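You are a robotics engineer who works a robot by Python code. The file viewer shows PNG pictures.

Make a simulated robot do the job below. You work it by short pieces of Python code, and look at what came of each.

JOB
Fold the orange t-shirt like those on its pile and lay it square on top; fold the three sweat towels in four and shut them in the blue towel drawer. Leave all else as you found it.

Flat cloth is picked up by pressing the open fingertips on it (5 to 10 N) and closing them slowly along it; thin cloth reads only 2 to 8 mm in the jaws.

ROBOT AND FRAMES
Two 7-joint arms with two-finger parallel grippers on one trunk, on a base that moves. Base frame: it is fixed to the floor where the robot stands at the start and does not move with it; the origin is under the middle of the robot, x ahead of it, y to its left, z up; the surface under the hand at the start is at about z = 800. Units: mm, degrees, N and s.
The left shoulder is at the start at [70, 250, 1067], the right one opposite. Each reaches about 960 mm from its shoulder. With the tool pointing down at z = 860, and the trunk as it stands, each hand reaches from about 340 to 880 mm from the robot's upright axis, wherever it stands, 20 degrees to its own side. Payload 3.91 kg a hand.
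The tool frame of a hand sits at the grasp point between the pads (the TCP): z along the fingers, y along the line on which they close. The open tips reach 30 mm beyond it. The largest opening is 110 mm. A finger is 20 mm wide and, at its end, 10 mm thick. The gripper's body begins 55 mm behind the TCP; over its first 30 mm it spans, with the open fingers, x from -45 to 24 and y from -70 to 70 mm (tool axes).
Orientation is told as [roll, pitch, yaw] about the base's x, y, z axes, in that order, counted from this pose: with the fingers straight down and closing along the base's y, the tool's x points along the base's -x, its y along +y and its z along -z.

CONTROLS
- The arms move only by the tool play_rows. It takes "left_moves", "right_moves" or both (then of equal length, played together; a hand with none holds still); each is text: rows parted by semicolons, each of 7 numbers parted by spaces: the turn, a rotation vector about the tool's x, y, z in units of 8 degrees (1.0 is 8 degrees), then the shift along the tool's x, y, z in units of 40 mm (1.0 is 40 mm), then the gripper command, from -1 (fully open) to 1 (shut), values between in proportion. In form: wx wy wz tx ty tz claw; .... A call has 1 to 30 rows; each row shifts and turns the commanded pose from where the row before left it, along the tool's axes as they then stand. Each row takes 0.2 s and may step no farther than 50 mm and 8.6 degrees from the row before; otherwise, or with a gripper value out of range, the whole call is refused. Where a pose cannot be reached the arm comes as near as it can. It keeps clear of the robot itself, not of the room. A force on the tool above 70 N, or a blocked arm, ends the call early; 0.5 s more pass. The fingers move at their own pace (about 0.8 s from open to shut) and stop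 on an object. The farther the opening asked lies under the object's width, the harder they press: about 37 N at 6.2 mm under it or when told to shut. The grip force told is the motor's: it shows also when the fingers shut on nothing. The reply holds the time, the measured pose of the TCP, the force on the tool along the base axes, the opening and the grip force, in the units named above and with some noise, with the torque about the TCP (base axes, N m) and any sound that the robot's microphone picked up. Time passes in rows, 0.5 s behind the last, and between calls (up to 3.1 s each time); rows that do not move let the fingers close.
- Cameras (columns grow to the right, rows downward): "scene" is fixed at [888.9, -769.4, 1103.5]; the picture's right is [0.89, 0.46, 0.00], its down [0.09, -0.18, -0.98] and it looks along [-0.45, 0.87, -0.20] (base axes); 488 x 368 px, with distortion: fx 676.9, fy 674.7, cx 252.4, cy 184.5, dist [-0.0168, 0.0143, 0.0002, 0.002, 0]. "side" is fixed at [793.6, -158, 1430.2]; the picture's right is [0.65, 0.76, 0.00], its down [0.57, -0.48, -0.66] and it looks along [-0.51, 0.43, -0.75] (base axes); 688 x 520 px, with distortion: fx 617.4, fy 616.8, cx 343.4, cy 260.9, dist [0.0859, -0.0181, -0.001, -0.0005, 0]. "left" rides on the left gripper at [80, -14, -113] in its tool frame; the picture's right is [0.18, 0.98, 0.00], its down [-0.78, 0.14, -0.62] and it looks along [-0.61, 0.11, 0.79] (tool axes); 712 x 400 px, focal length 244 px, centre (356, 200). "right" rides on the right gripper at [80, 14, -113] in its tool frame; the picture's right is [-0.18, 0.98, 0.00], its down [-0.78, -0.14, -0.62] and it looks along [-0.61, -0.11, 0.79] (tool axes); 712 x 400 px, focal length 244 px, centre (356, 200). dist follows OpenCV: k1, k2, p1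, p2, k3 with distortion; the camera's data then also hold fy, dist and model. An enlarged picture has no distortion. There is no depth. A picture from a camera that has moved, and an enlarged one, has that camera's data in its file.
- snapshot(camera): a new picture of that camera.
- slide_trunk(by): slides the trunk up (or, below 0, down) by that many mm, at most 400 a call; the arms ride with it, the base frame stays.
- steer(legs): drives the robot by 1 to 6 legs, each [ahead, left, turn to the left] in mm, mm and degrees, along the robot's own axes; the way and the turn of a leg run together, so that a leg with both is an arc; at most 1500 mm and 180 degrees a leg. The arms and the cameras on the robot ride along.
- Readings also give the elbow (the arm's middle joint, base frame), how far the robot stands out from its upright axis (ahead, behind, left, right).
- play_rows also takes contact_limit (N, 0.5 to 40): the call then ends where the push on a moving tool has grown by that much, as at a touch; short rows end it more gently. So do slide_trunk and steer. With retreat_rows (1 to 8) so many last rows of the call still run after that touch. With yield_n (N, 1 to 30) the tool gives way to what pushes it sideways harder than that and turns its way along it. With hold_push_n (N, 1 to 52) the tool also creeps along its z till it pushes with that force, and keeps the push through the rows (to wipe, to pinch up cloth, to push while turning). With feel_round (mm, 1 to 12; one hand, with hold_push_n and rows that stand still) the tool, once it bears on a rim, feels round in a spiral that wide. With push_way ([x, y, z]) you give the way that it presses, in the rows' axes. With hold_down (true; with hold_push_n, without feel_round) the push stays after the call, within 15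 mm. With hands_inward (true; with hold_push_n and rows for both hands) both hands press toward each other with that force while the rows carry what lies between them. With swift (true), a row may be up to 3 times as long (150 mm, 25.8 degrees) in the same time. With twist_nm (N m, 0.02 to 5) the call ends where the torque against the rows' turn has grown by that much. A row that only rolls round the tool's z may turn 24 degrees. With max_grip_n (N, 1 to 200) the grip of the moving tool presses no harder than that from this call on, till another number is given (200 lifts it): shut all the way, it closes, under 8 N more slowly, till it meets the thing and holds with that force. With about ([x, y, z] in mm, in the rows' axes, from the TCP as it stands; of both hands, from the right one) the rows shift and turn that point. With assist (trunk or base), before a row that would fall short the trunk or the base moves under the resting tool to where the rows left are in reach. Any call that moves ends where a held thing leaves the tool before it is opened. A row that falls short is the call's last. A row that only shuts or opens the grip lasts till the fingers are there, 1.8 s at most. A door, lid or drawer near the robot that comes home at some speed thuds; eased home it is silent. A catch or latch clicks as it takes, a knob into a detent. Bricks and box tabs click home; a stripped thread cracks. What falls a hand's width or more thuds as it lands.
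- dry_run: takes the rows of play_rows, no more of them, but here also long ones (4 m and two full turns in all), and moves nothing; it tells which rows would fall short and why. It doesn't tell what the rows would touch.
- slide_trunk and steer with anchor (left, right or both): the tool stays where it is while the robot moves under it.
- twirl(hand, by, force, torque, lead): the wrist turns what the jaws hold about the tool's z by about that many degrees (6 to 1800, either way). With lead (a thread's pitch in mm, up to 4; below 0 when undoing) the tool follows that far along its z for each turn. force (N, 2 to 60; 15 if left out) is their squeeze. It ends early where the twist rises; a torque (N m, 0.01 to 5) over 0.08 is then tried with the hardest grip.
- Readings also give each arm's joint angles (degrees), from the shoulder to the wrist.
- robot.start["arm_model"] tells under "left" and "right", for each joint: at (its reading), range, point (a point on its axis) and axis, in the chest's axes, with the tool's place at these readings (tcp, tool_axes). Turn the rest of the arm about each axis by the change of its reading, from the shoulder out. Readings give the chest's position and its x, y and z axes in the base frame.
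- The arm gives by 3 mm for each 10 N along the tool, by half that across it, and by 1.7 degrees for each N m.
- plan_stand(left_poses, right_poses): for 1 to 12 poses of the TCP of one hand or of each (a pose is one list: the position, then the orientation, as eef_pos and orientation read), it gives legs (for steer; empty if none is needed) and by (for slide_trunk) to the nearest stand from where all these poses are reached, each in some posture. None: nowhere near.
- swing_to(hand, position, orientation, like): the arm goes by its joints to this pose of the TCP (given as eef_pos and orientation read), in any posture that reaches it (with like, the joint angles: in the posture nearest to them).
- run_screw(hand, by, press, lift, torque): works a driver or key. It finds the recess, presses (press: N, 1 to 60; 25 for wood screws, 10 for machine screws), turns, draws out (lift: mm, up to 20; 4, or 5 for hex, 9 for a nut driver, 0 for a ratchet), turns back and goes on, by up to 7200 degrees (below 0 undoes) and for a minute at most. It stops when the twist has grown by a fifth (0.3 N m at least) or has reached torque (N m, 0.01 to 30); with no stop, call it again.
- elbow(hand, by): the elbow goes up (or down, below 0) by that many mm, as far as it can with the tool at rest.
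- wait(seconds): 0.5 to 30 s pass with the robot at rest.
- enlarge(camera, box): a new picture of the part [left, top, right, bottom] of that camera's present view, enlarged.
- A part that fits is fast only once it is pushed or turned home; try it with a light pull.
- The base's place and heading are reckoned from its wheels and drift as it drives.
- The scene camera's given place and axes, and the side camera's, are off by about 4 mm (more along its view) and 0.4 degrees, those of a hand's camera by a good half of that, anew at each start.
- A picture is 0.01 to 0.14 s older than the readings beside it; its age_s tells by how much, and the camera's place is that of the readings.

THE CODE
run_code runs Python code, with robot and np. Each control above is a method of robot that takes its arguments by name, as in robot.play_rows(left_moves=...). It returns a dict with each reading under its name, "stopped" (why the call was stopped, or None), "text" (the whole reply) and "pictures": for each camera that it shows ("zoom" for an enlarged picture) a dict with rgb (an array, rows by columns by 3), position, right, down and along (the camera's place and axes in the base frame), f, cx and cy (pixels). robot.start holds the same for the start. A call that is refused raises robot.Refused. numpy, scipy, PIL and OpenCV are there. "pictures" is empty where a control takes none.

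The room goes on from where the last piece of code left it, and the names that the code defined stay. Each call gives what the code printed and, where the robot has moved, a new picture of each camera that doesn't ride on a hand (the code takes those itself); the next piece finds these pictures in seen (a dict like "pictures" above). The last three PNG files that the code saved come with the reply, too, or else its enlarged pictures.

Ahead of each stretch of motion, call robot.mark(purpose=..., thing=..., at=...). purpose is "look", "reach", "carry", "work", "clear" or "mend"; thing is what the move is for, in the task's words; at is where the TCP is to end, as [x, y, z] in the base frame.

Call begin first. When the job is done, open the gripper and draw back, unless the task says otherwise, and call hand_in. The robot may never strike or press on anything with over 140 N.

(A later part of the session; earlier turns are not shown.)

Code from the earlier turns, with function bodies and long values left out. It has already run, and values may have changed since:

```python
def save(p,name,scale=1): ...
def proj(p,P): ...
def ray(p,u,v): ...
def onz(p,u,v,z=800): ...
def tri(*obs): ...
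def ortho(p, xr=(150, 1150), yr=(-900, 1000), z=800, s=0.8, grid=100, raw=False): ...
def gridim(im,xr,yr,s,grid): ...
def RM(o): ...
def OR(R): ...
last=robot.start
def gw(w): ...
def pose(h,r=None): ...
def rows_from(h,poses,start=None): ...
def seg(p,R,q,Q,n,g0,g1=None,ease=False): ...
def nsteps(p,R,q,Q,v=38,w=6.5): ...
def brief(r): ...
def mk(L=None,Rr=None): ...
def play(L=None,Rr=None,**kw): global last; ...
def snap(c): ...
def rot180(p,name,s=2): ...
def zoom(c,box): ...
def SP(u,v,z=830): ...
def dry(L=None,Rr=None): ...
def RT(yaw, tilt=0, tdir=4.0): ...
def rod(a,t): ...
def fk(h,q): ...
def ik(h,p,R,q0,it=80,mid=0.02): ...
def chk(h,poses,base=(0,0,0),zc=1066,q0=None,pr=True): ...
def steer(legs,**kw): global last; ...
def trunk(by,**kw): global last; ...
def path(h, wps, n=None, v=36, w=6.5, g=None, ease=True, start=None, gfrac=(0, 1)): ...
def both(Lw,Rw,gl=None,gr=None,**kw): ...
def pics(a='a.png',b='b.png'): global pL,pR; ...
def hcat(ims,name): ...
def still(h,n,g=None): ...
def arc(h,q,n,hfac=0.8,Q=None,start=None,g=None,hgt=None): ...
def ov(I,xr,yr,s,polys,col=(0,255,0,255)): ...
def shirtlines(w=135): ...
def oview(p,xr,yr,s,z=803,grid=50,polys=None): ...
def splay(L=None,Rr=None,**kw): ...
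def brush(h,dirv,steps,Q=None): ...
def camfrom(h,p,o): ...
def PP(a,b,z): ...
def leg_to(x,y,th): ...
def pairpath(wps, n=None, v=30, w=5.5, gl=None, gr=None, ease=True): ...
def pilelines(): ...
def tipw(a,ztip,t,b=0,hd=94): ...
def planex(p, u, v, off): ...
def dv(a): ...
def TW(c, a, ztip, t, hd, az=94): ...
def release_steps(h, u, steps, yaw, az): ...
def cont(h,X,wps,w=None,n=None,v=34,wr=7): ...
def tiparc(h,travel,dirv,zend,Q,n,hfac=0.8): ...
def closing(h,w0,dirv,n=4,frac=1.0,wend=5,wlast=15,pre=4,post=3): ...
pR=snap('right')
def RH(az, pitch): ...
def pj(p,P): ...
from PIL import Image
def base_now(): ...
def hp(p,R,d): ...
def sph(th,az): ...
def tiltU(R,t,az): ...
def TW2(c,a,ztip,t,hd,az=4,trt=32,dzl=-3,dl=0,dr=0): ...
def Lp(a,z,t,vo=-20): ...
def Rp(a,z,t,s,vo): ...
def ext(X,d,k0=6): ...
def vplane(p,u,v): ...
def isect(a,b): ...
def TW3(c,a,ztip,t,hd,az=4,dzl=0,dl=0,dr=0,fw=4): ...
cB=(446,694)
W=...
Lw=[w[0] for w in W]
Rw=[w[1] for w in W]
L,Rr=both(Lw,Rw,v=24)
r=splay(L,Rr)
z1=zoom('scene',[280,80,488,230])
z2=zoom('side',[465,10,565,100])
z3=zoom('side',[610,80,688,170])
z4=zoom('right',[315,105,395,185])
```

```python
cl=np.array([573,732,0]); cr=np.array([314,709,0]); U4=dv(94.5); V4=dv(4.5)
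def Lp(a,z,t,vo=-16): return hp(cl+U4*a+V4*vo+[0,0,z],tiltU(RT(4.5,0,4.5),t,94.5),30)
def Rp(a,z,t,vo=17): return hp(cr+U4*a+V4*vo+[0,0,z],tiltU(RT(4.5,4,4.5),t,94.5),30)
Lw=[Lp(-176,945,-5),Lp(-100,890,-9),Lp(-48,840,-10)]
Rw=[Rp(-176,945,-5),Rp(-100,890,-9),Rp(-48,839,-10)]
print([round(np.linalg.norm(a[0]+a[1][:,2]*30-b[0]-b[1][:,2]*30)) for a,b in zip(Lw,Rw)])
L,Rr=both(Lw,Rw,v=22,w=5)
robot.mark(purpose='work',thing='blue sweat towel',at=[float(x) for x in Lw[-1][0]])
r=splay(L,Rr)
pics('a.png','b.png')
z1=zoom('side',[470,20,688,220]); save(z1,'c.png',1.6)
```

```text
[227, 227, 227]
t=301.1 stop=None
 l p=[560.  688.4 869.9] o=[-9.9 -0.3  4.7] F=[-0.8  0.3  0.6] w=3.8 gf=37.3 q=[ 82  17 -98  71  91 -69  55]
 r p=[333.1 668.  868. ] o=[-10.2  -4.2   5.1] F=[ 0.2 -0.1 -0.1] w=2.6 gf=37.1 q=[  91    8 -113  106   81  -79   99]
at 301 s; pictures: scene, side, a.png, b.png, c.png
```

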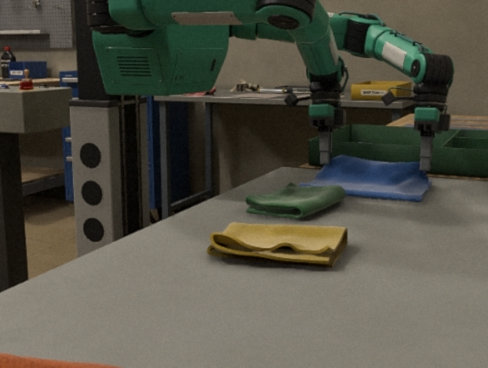

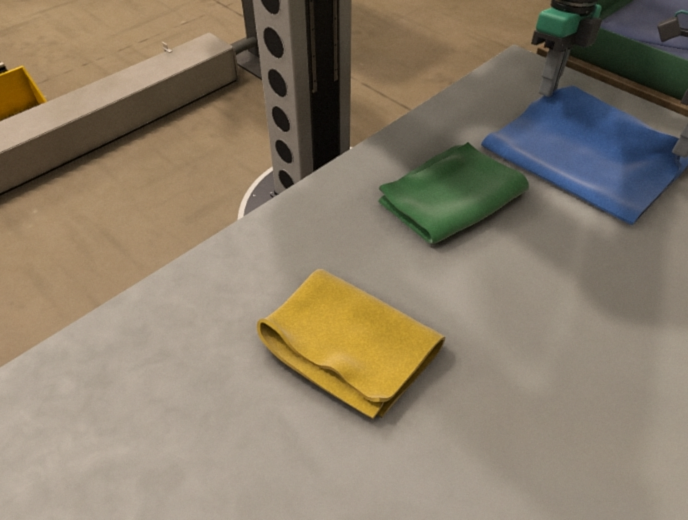

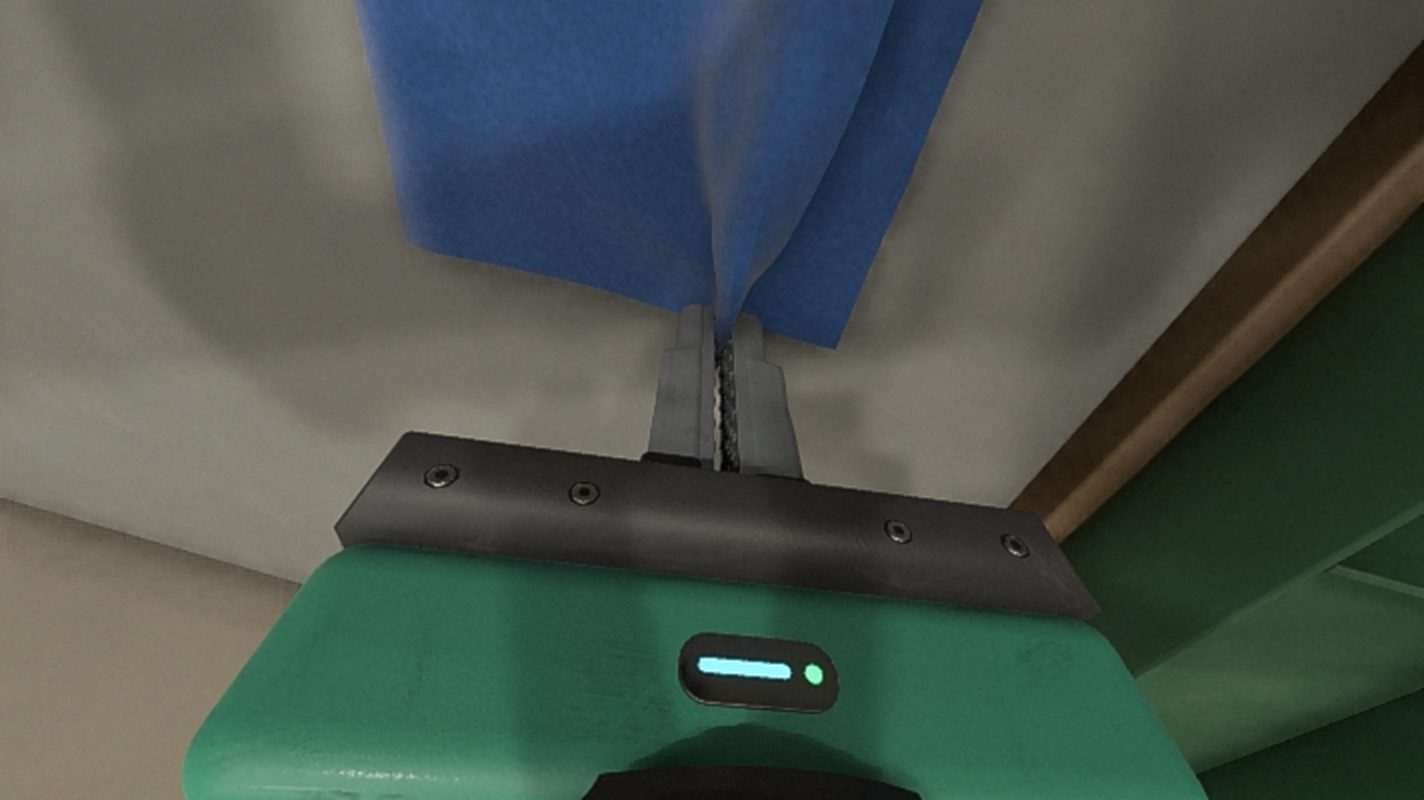

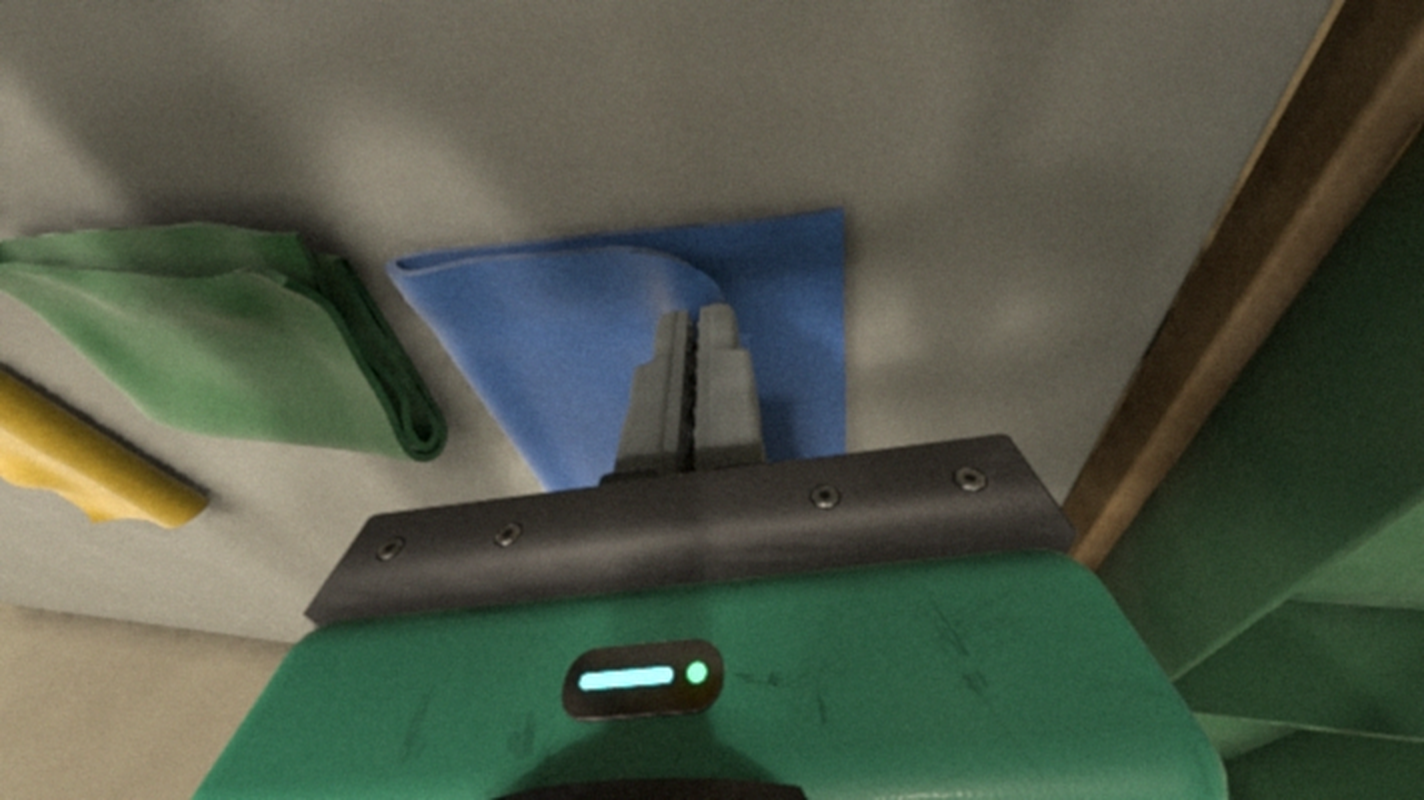

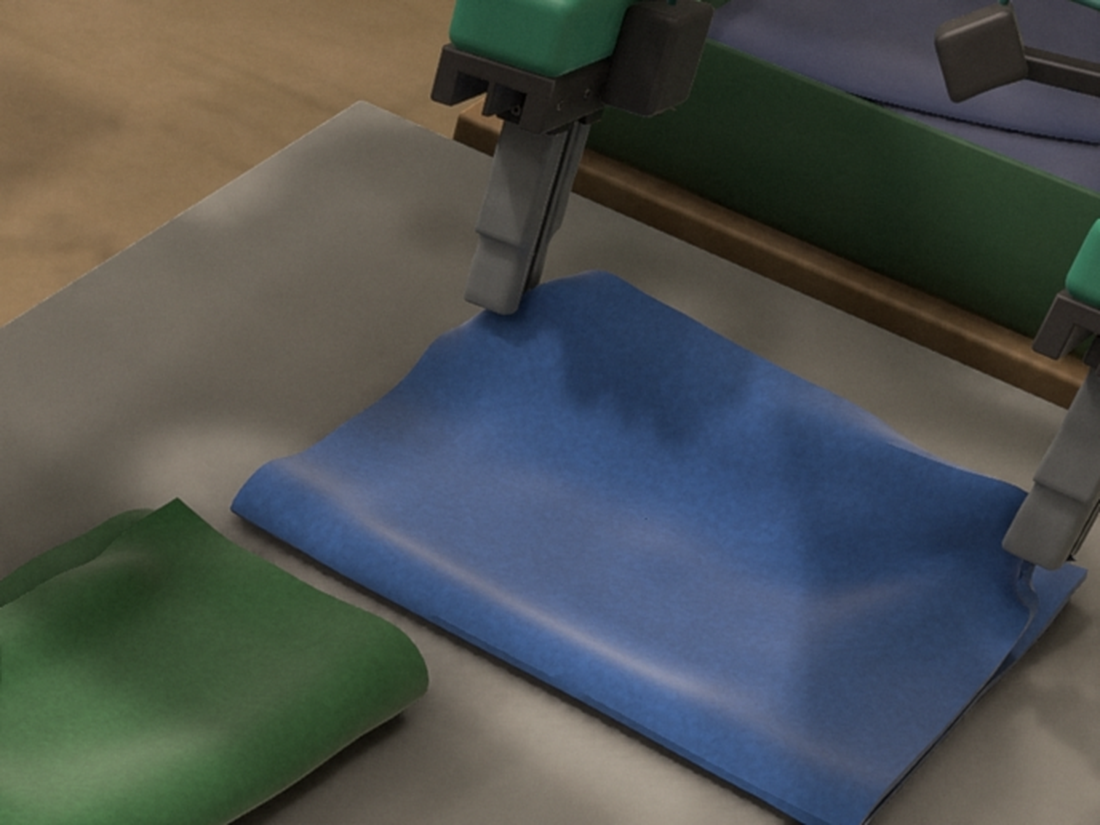

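```python
print('far',onz(pL,836/2,349/2,804),onz(pL,836/2,349/2,812),'spine',onz(pL,408/2,240/2,808),onz(pL,357/2,0,808),'edge',onz(pL,982/2,0,803))
print('near',onz(pR,843/2,208/2,803),'spine',onz(pR,388/2,265/2,807),onz(pR,550/2,490/2,807),'edge',onz(pR,846/2,450/2,803))
z2=zoom('right',[300,100,420,200]); save(z2,'a.png',1.8)
z3=zoom('scene',[295,140,365,195]); save(z3,'b.png',2)
z4=zoom('left',[330,60,450,190]); save(z4,'c.png',1.8)
```

```text
far [572.70013137 733.32717484 804.        ] [568.53336622 731.24925711 812.        ] spine [583.74724414 552.37955765 808.        ] [506.7099807  545.78285481 808.        ] edge [459.66473315 726.1848874  803.        ]
near [311.05253991 703.90640284 803.        ] spine [326.42642995 518.47549499 807.        ] [482.67139601 537.01151606 807.        ] edge [434.08093205 714.75517276 803.        ]
at 301 s; pictures: a.png, b.png, c.png
```

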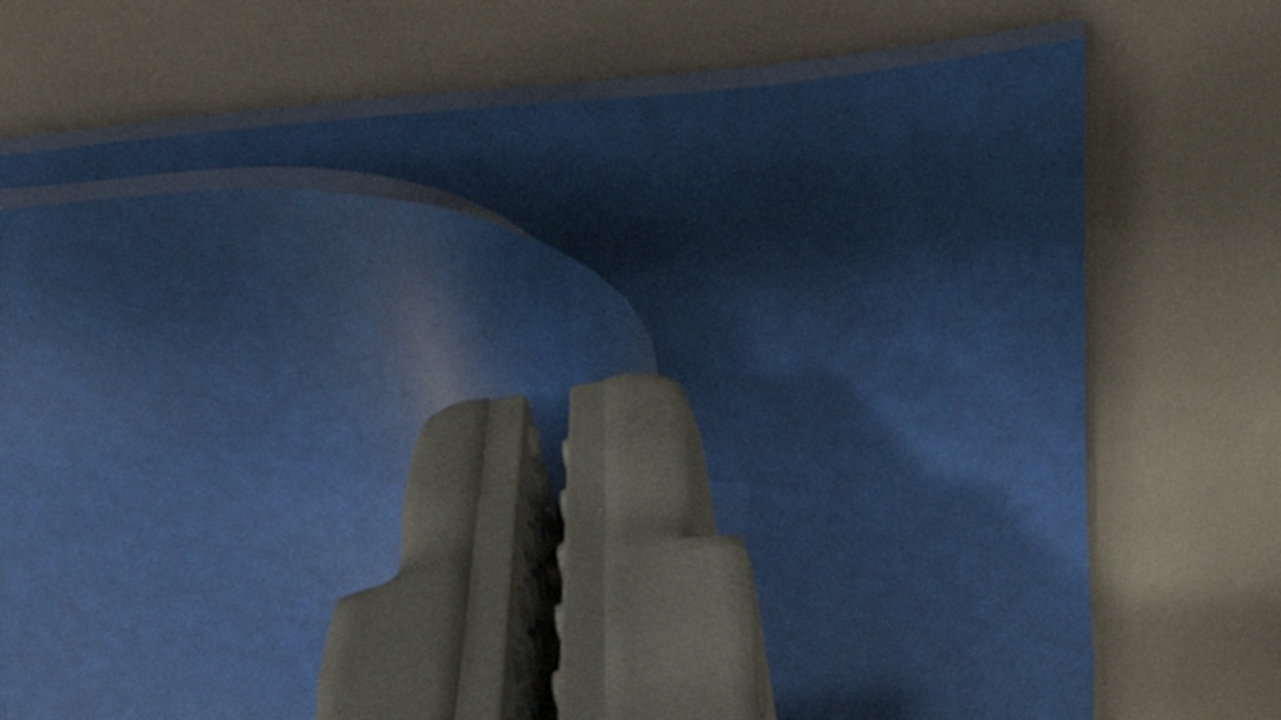

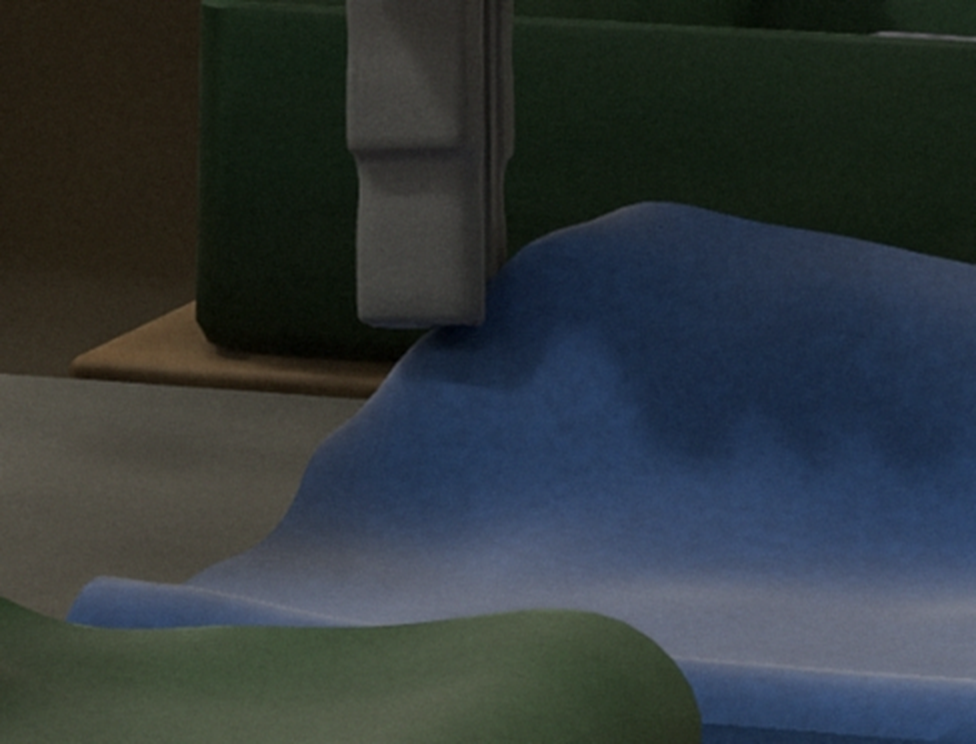

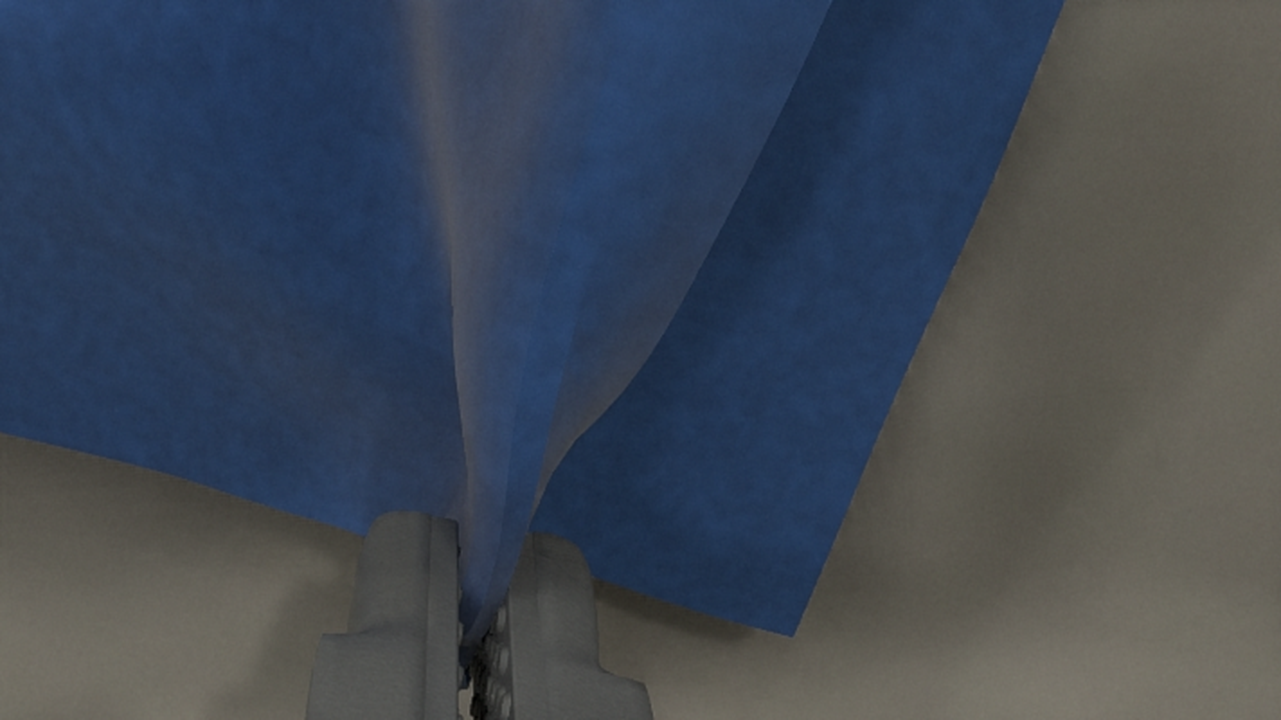

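```python
cl=np.array([571,732.5,0]); cr=np.array([311,704.5,0]); U4=dv(95); V4=dv(5)
def Lp(a,z,t,vo=-12): return hp(cl+U4*a+V4*vo+[0,0,z],tiltU(RT(5,0,5),t,95),30)
def Rp(a,z,t,vo=20,fw=2): return hp(cr+U4*a+V4*vo+[0,0,z],tiltU(RT(5,fw,5),t,95),30)
Lw=[Lp(-30,838,2),Lp(-24,832,12),Lp(-30,819,18)]
Rw=[Rp(-27,838,2),Rp(-20,832,13,fw=0),Rp(-29,818,20,fw=-2)]
print([round(np.linalg.norm(a[0]+a[1][:,2]*30-b[0]-b[1][:,2]*30)) for a,b in zip(Lw,Rw)])
L,Rr=both(Lw,Rw,v=14,w=5)
robot.mark(purpose='work',thing='blue sweat towel',at=[float(x) for x in Lw[-1][0]])
r=splay(L,Rr)
pics('a.png','b.png')
z1=zoom('side',[470,20,688,220]); save(z1,'c.png',1.6)
```

```text
[229, 229, 229]
t=303.0 stop=None
 l p=[563.1 692.1 847.9] o=[17.8  0.1  4.8] F=[ 0.  -0.9 -0.9] w=3.8 gf=37.2 q=[  84    3 -109   58   86  -86   59]
 r p=[335.7 666.5 846.6] o=[20.1  1.8  5.4] F=[ 0.6 -0.1  1.1] w=2.6 gf=37.4 q=[  81   24 -107  110   77  -54   87]
at 303 s; pictures: scene, side, a.png, b.png, c.png
```

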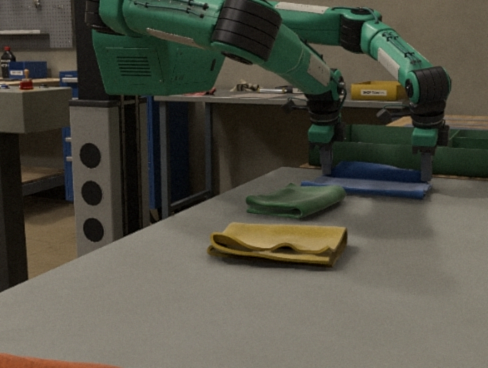

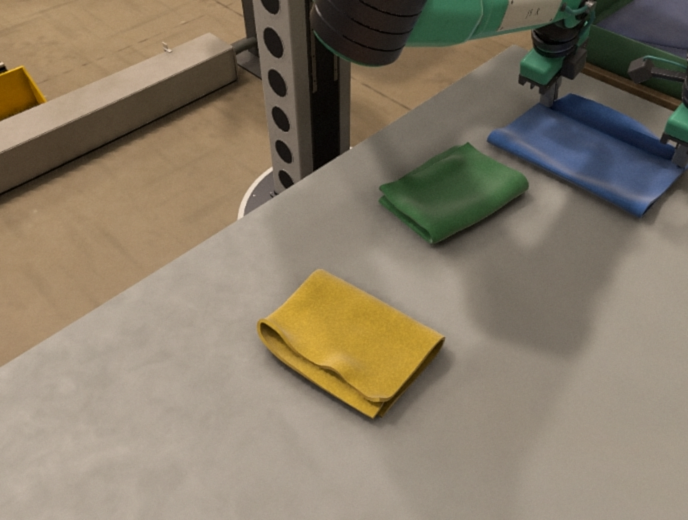

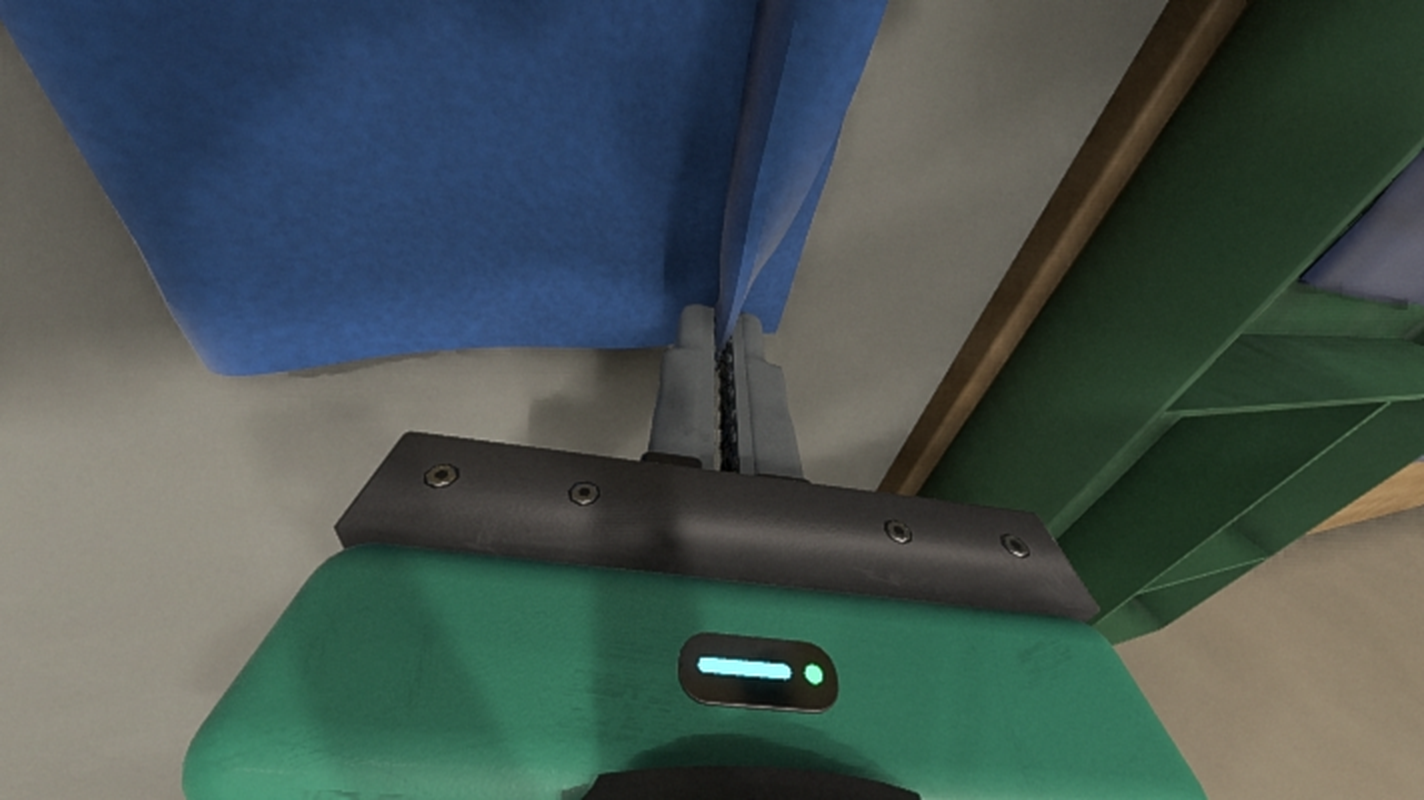

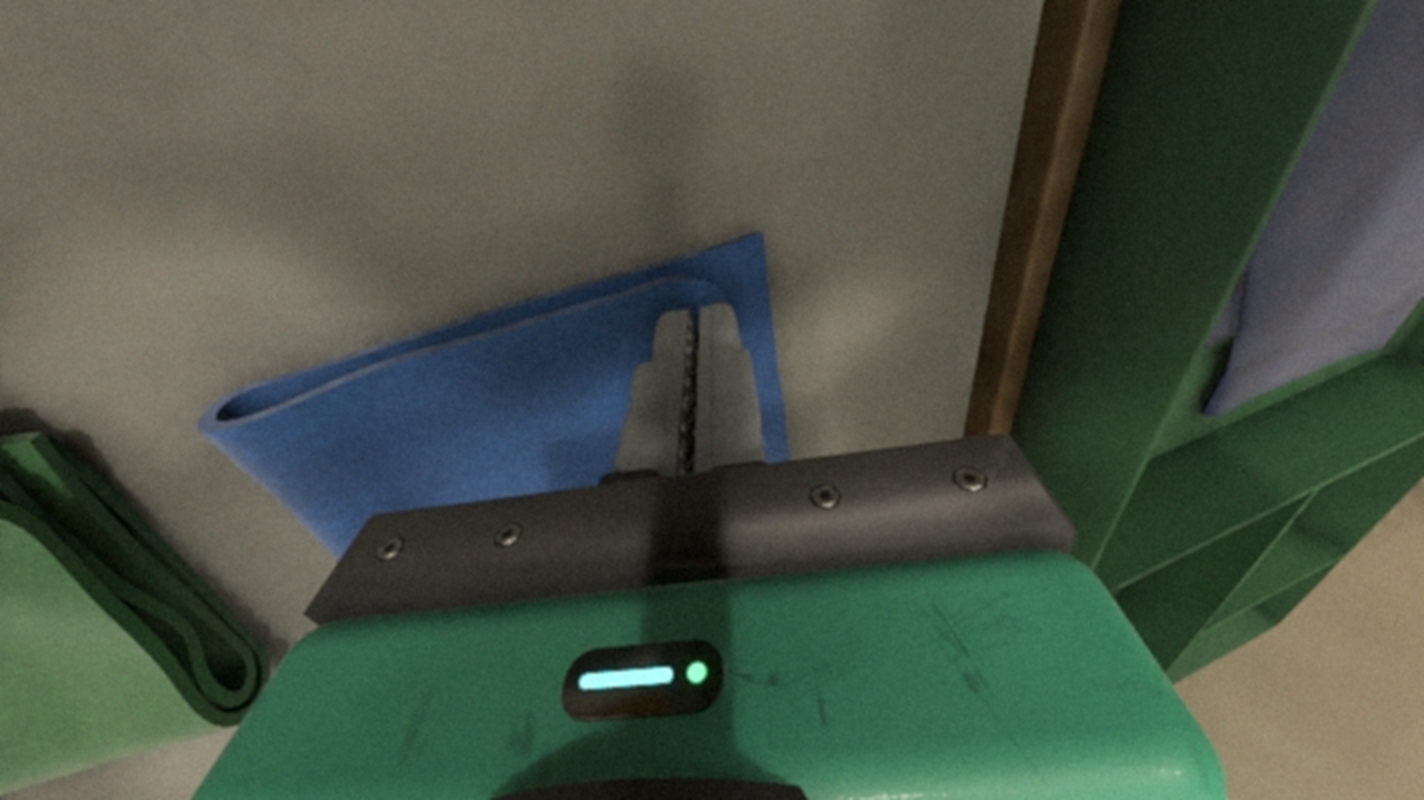

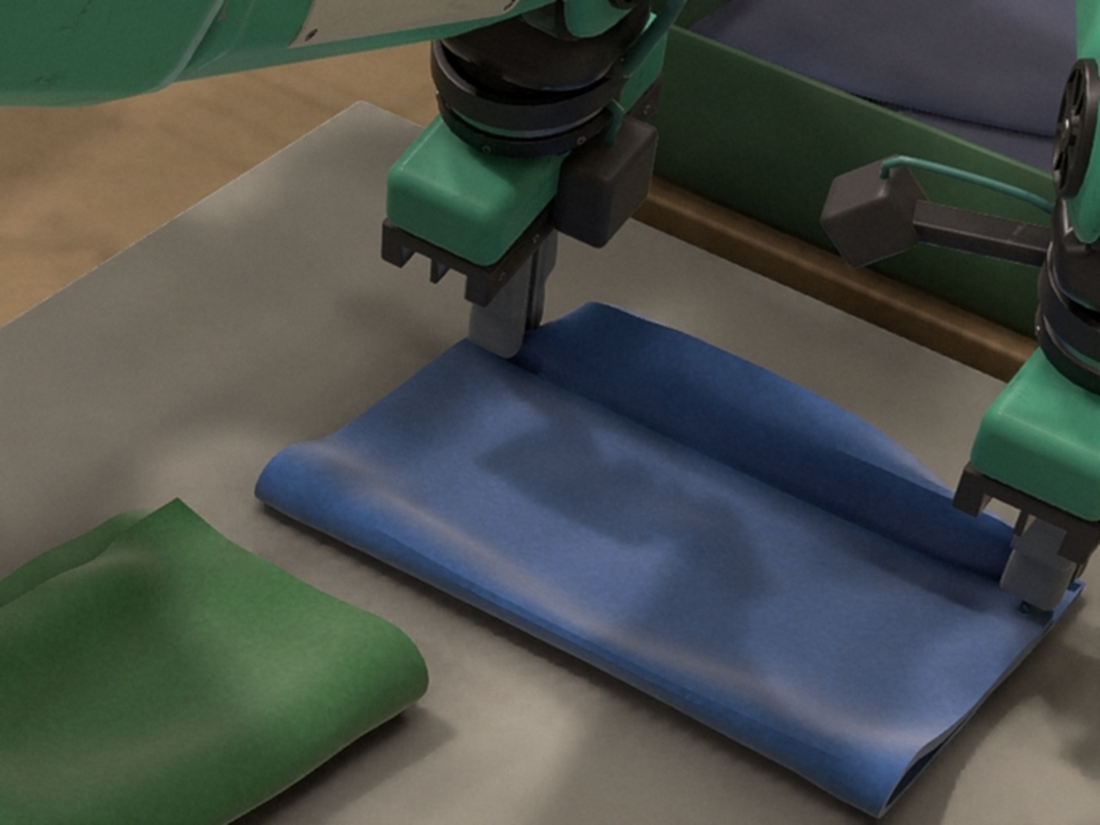

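```python
sL=onz(pL,205/2,366/2,809); sR=onz(pR,198/2,428/2,809); fL=onz(pL,776/2,331/2,806); fR=onz(pR,762/2,233/2,803)
print('spine',sL,sR,onz(pL,0,15/2,809),onz(pR,337/2,555/2,809)); print('free',fL,fR, onz(pL,886/2,0,803),onz(pR,790/2,455/2,803))
print((fL-sL)@U4,(fR-sR)@U4)
for h in ['left','right']:
    p,R=pose(h); print(h,p+R[:,2]*30)
```

```text
spine [591.32643591 562.27707704 809.        ] [329.7874726  528.11303141 809.        ] [515.82967598 554.40300466 809.        ] [388.25547317 534.76440098 809.        ]
free [568.92218552 734.27193416 806.        ] [310.82358323 702.88423209 803.        ] [466.69818289 731.06284634 803.        ] [415.68674369 712.30444418 803.        ]
173.2930238419171 175.75895536933888
left [562.28292377 701.23452403 819.33616172]
right [333.84876042 676.68075636 818.44107403]
at 303 s; pictures: none, as the robot has not moved
```

```python
z4=zoom('left',[300,0,470,190]); save(z4,'a.png',1.8)
z1=zoom('side',[540,60,688,190])
z3=zoom('scene',[295,140,445,215]); save(z3,'c.png',2.4)
im=Image.fromarray(np.asarray(z1['rgb']).astype(np.uint8)).resize((int(z1['rgb'].shape[1]*1.6),int(z1['rgb'].shape[0]*1.6)),Image.LANCZOS)
from PIL import ImageDraw
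d=ImageDraw.Draw(im); off=np.array([4,-12,0])
for (u,v),col in zip([(838,130),(800,215),(886,0),(725,230),(755,20)],['red','yellow','cyan','magenta','white']):
    for z in range(800,870,10):
        P=onz(pL,u/2,v/2,z); uv,_=proj(z1,np.array([P-off])); x,y=uv[0]*1.6
        d.ellipse([x-3,y-3,x+3,y+3],fill=col); d.text((x+5,y-5),str(z),fill=col)
    print(col,[np.round(onz(pL,u/2,v/2,z)) for z in (810,830,850)])
im.save('b.png')
```

```text
red [array([498., 727., 810.]), array([497., 714., 830.]), array([495., 701., 850.])]
yellow [array([524., 724., 810.]), array([519., 712., 830.]), array([513., 699., 850.])]
cyan [array([468., 727., 810.]), array([470., 714., 830.]), array([473., 701., 850.])]
magenta [array([532., 700., 810.]), array([526., 691., 830.]), array([520., 682., 850.])]
white [array([481., 693., 810.]), array([482., 685., 830.]), array([482., 677., 850.])]
at 303 s; pictures: a.png, c.png, b.png
```

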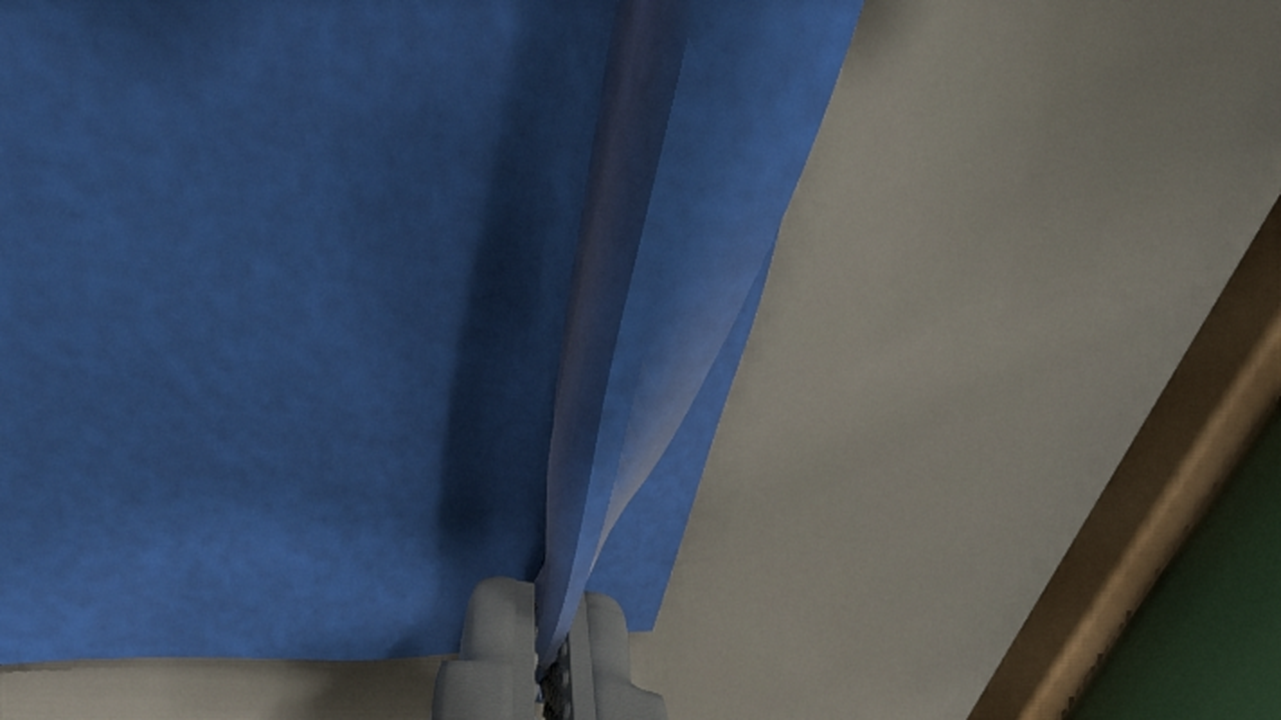

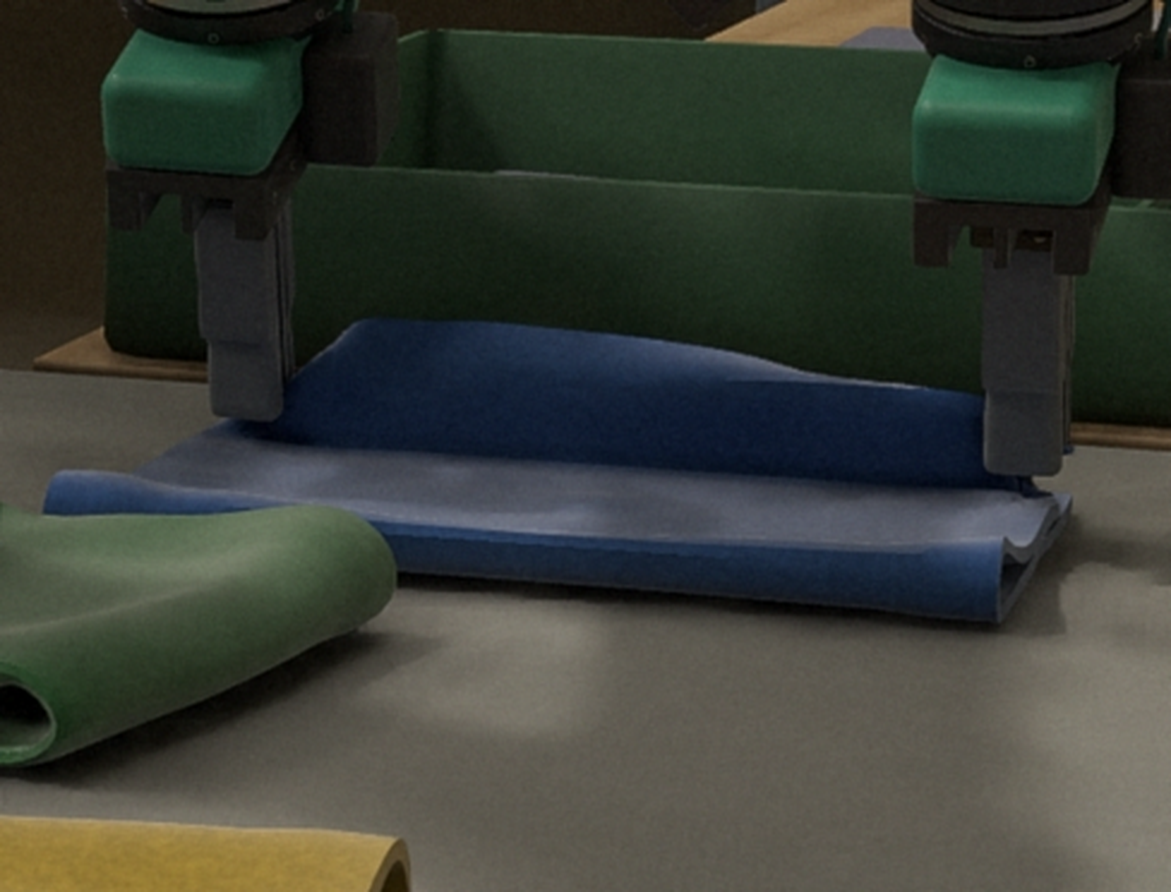

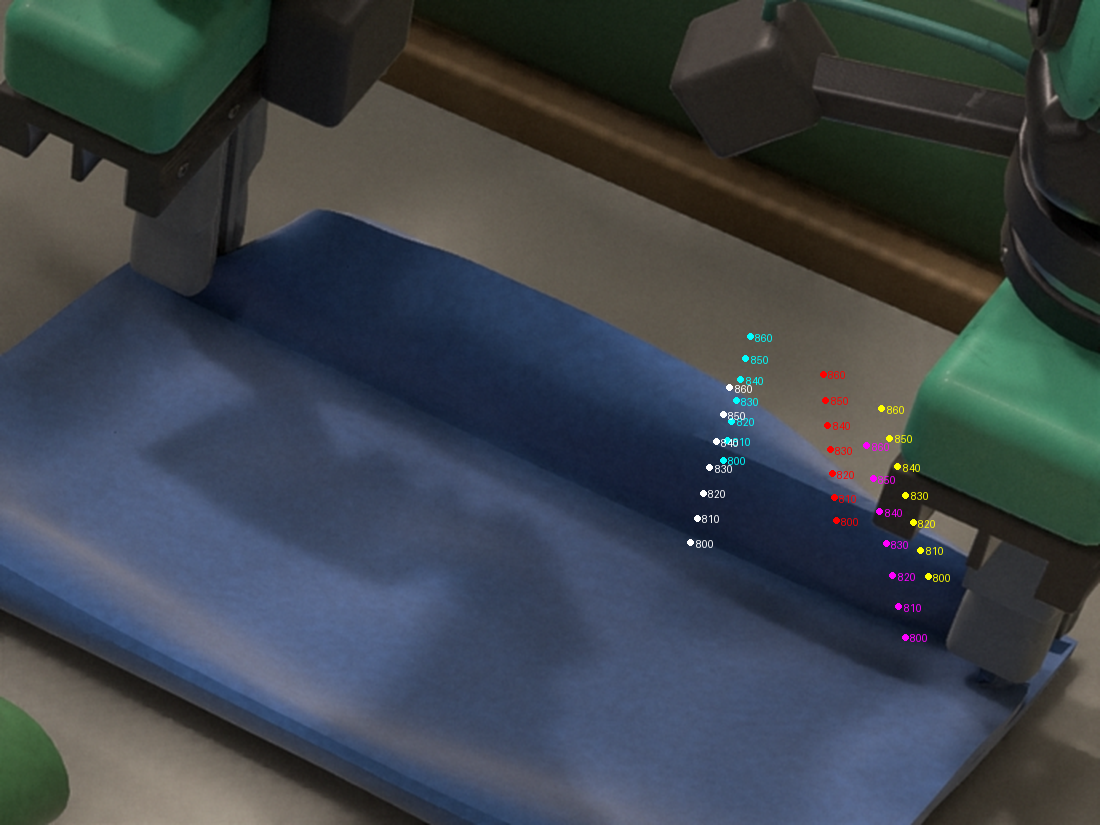

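```python
Lw=[Lp(-41,827,15),Lp(-53,828,12),Lp(-55,820,10)]
Rw=[Rp(-38,825,17,fw=-2),Rp(-49,825,15,fw=-2),Rp(-51,818,13,fw=-2)]
L,Rr=both(Lw,Rw,v=10,w=5)
robot.mark(purpose='work',thing='blue sweat towel',at=[float(x) for x in Lw[-1][0]])
r=splay(L,Rr)
pics('a.png','b.png')
z1=zoom('side',[470,20,688,220]); save(z1,'c.png',1.6)
```

```text
t=304.9 stop=None
 l p=[563.9 671.1 849. ] o=[10.5  0.1  5.1] F=[-0.7 -0.5  0.7] w=3.8 gf=36.8 q=[  83    4 -105   60   86  -82   59]
 r p=[336.9 649.8 846.4] o=[13.2  2.   5.7] F=[ 0.3 -0.3  0.7] w=2.6 gf=37.4 q=[  83   23 -108  110   79  -60   87]
at 305 s; pictures: scene, side, a.png, b.png, c.png
```

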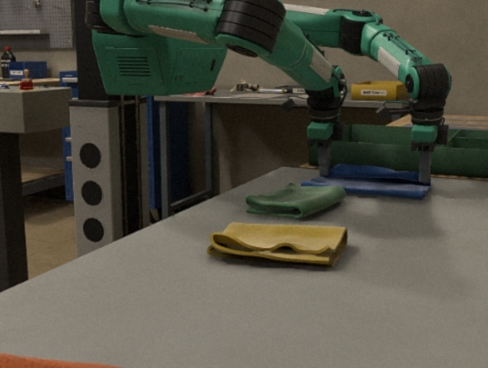

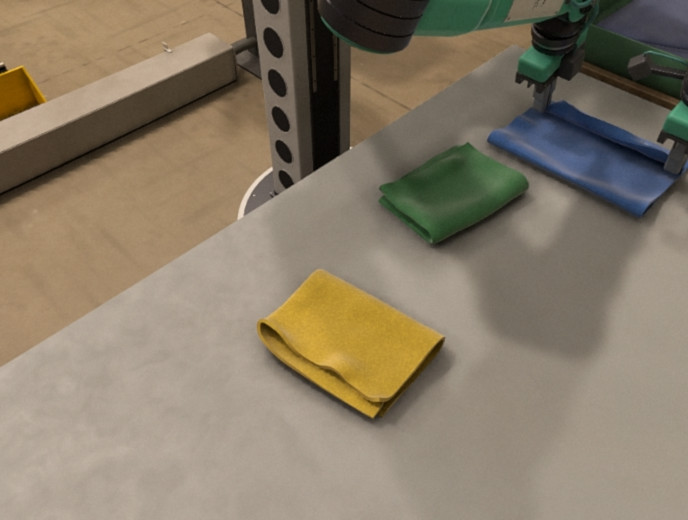

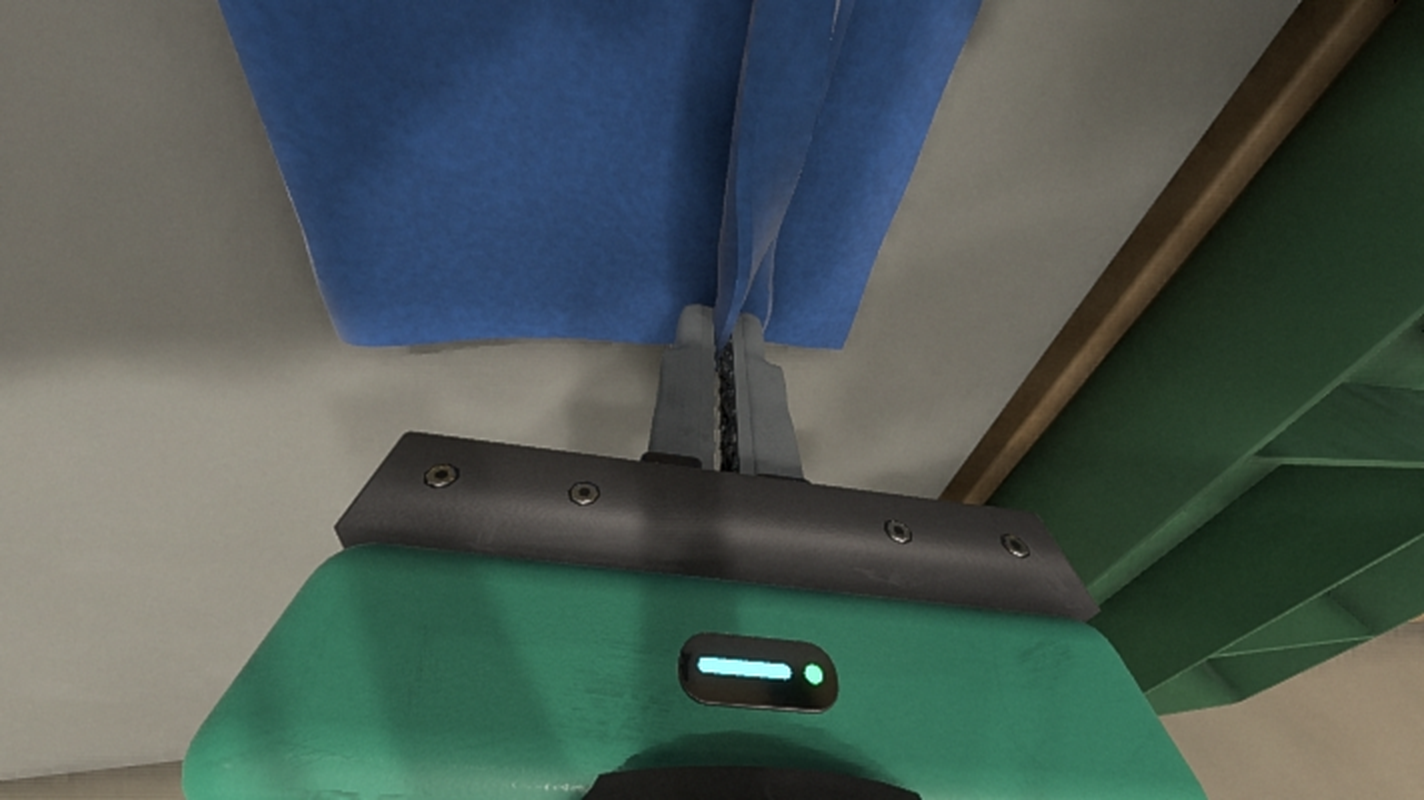

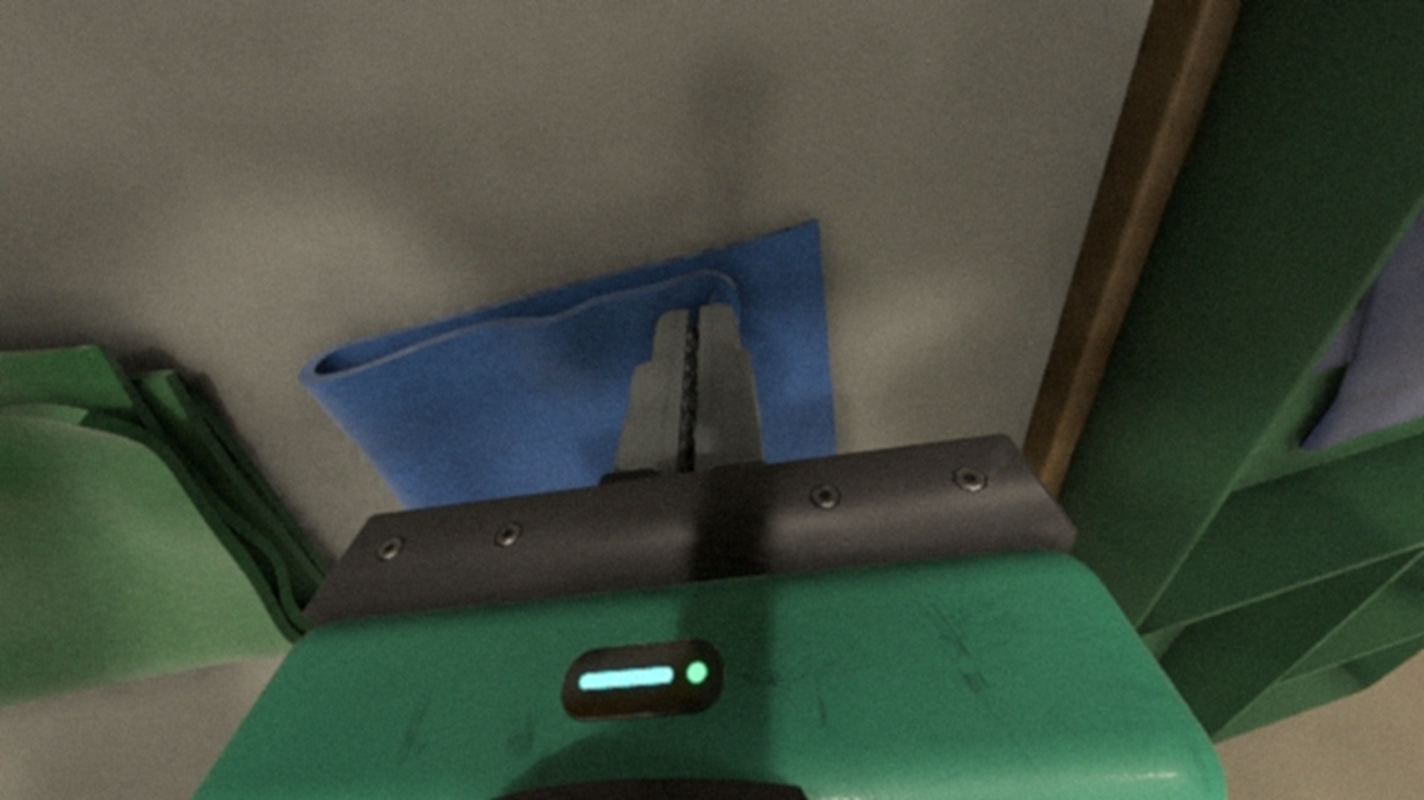

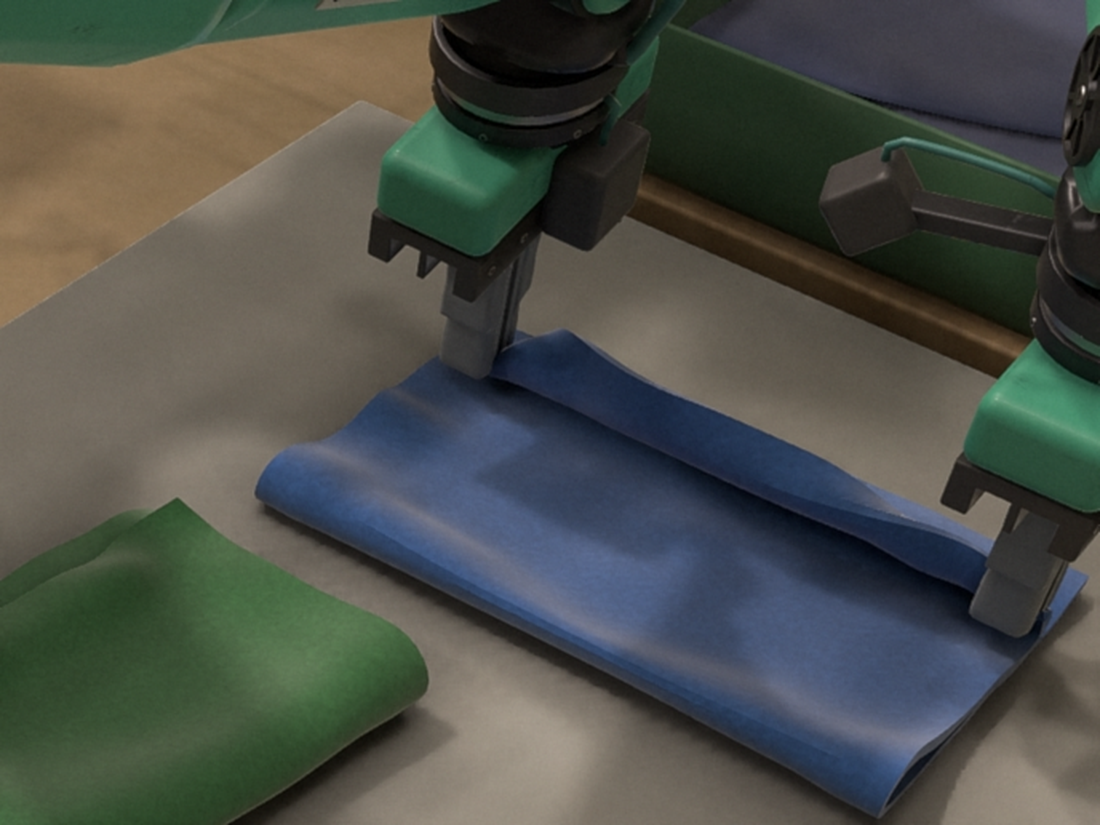

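```python
Lw=[Lp(-66,845,8),Lp(-110,888,4),Lp(-152,915,0),Lp(-104,872,-3),Lp(-62,836,2),Lp(-48,821,9)]
Rw=[Rp(-62,845,10,fw=0),Rp(-106,888,5),Rp(-148,915,0),Rp(-100,872,-3),Rp(-58,835,3,fw=0),Rp(-45,819,11,fw=-1)]
L,Rr=both(Lw,Rw,v=20,w=5)
robot.mark(purpose='mend',thing='blue sweat towel',at=[float(x) for x in Lw[-1][0]])
r=splay(L,Rr)
pics('a.png','b.png')
z1=zoom('side',[470,20,688,220]); save(z1,'c.png',1.6)
```

```text
t=308.8 stop=None
 l p=[564.3 679.7 850.1] o=[8.7 0.  5.1] F=[-0.2 -0.7 -0.2] w=3.8 gf=37.2 q=[  84    6 -105   61   87  -80   58]
 r p=[336.4 655.6 848.7] o=[10.6  0.9  5. ] F=[ 0.7 -0.1  0.6] w=2.6 gf=36.9 q=[  84   21 -109  110   78  -62   90]
at 309 s; pictures: scene, side, a.png, b.png, c.png
```

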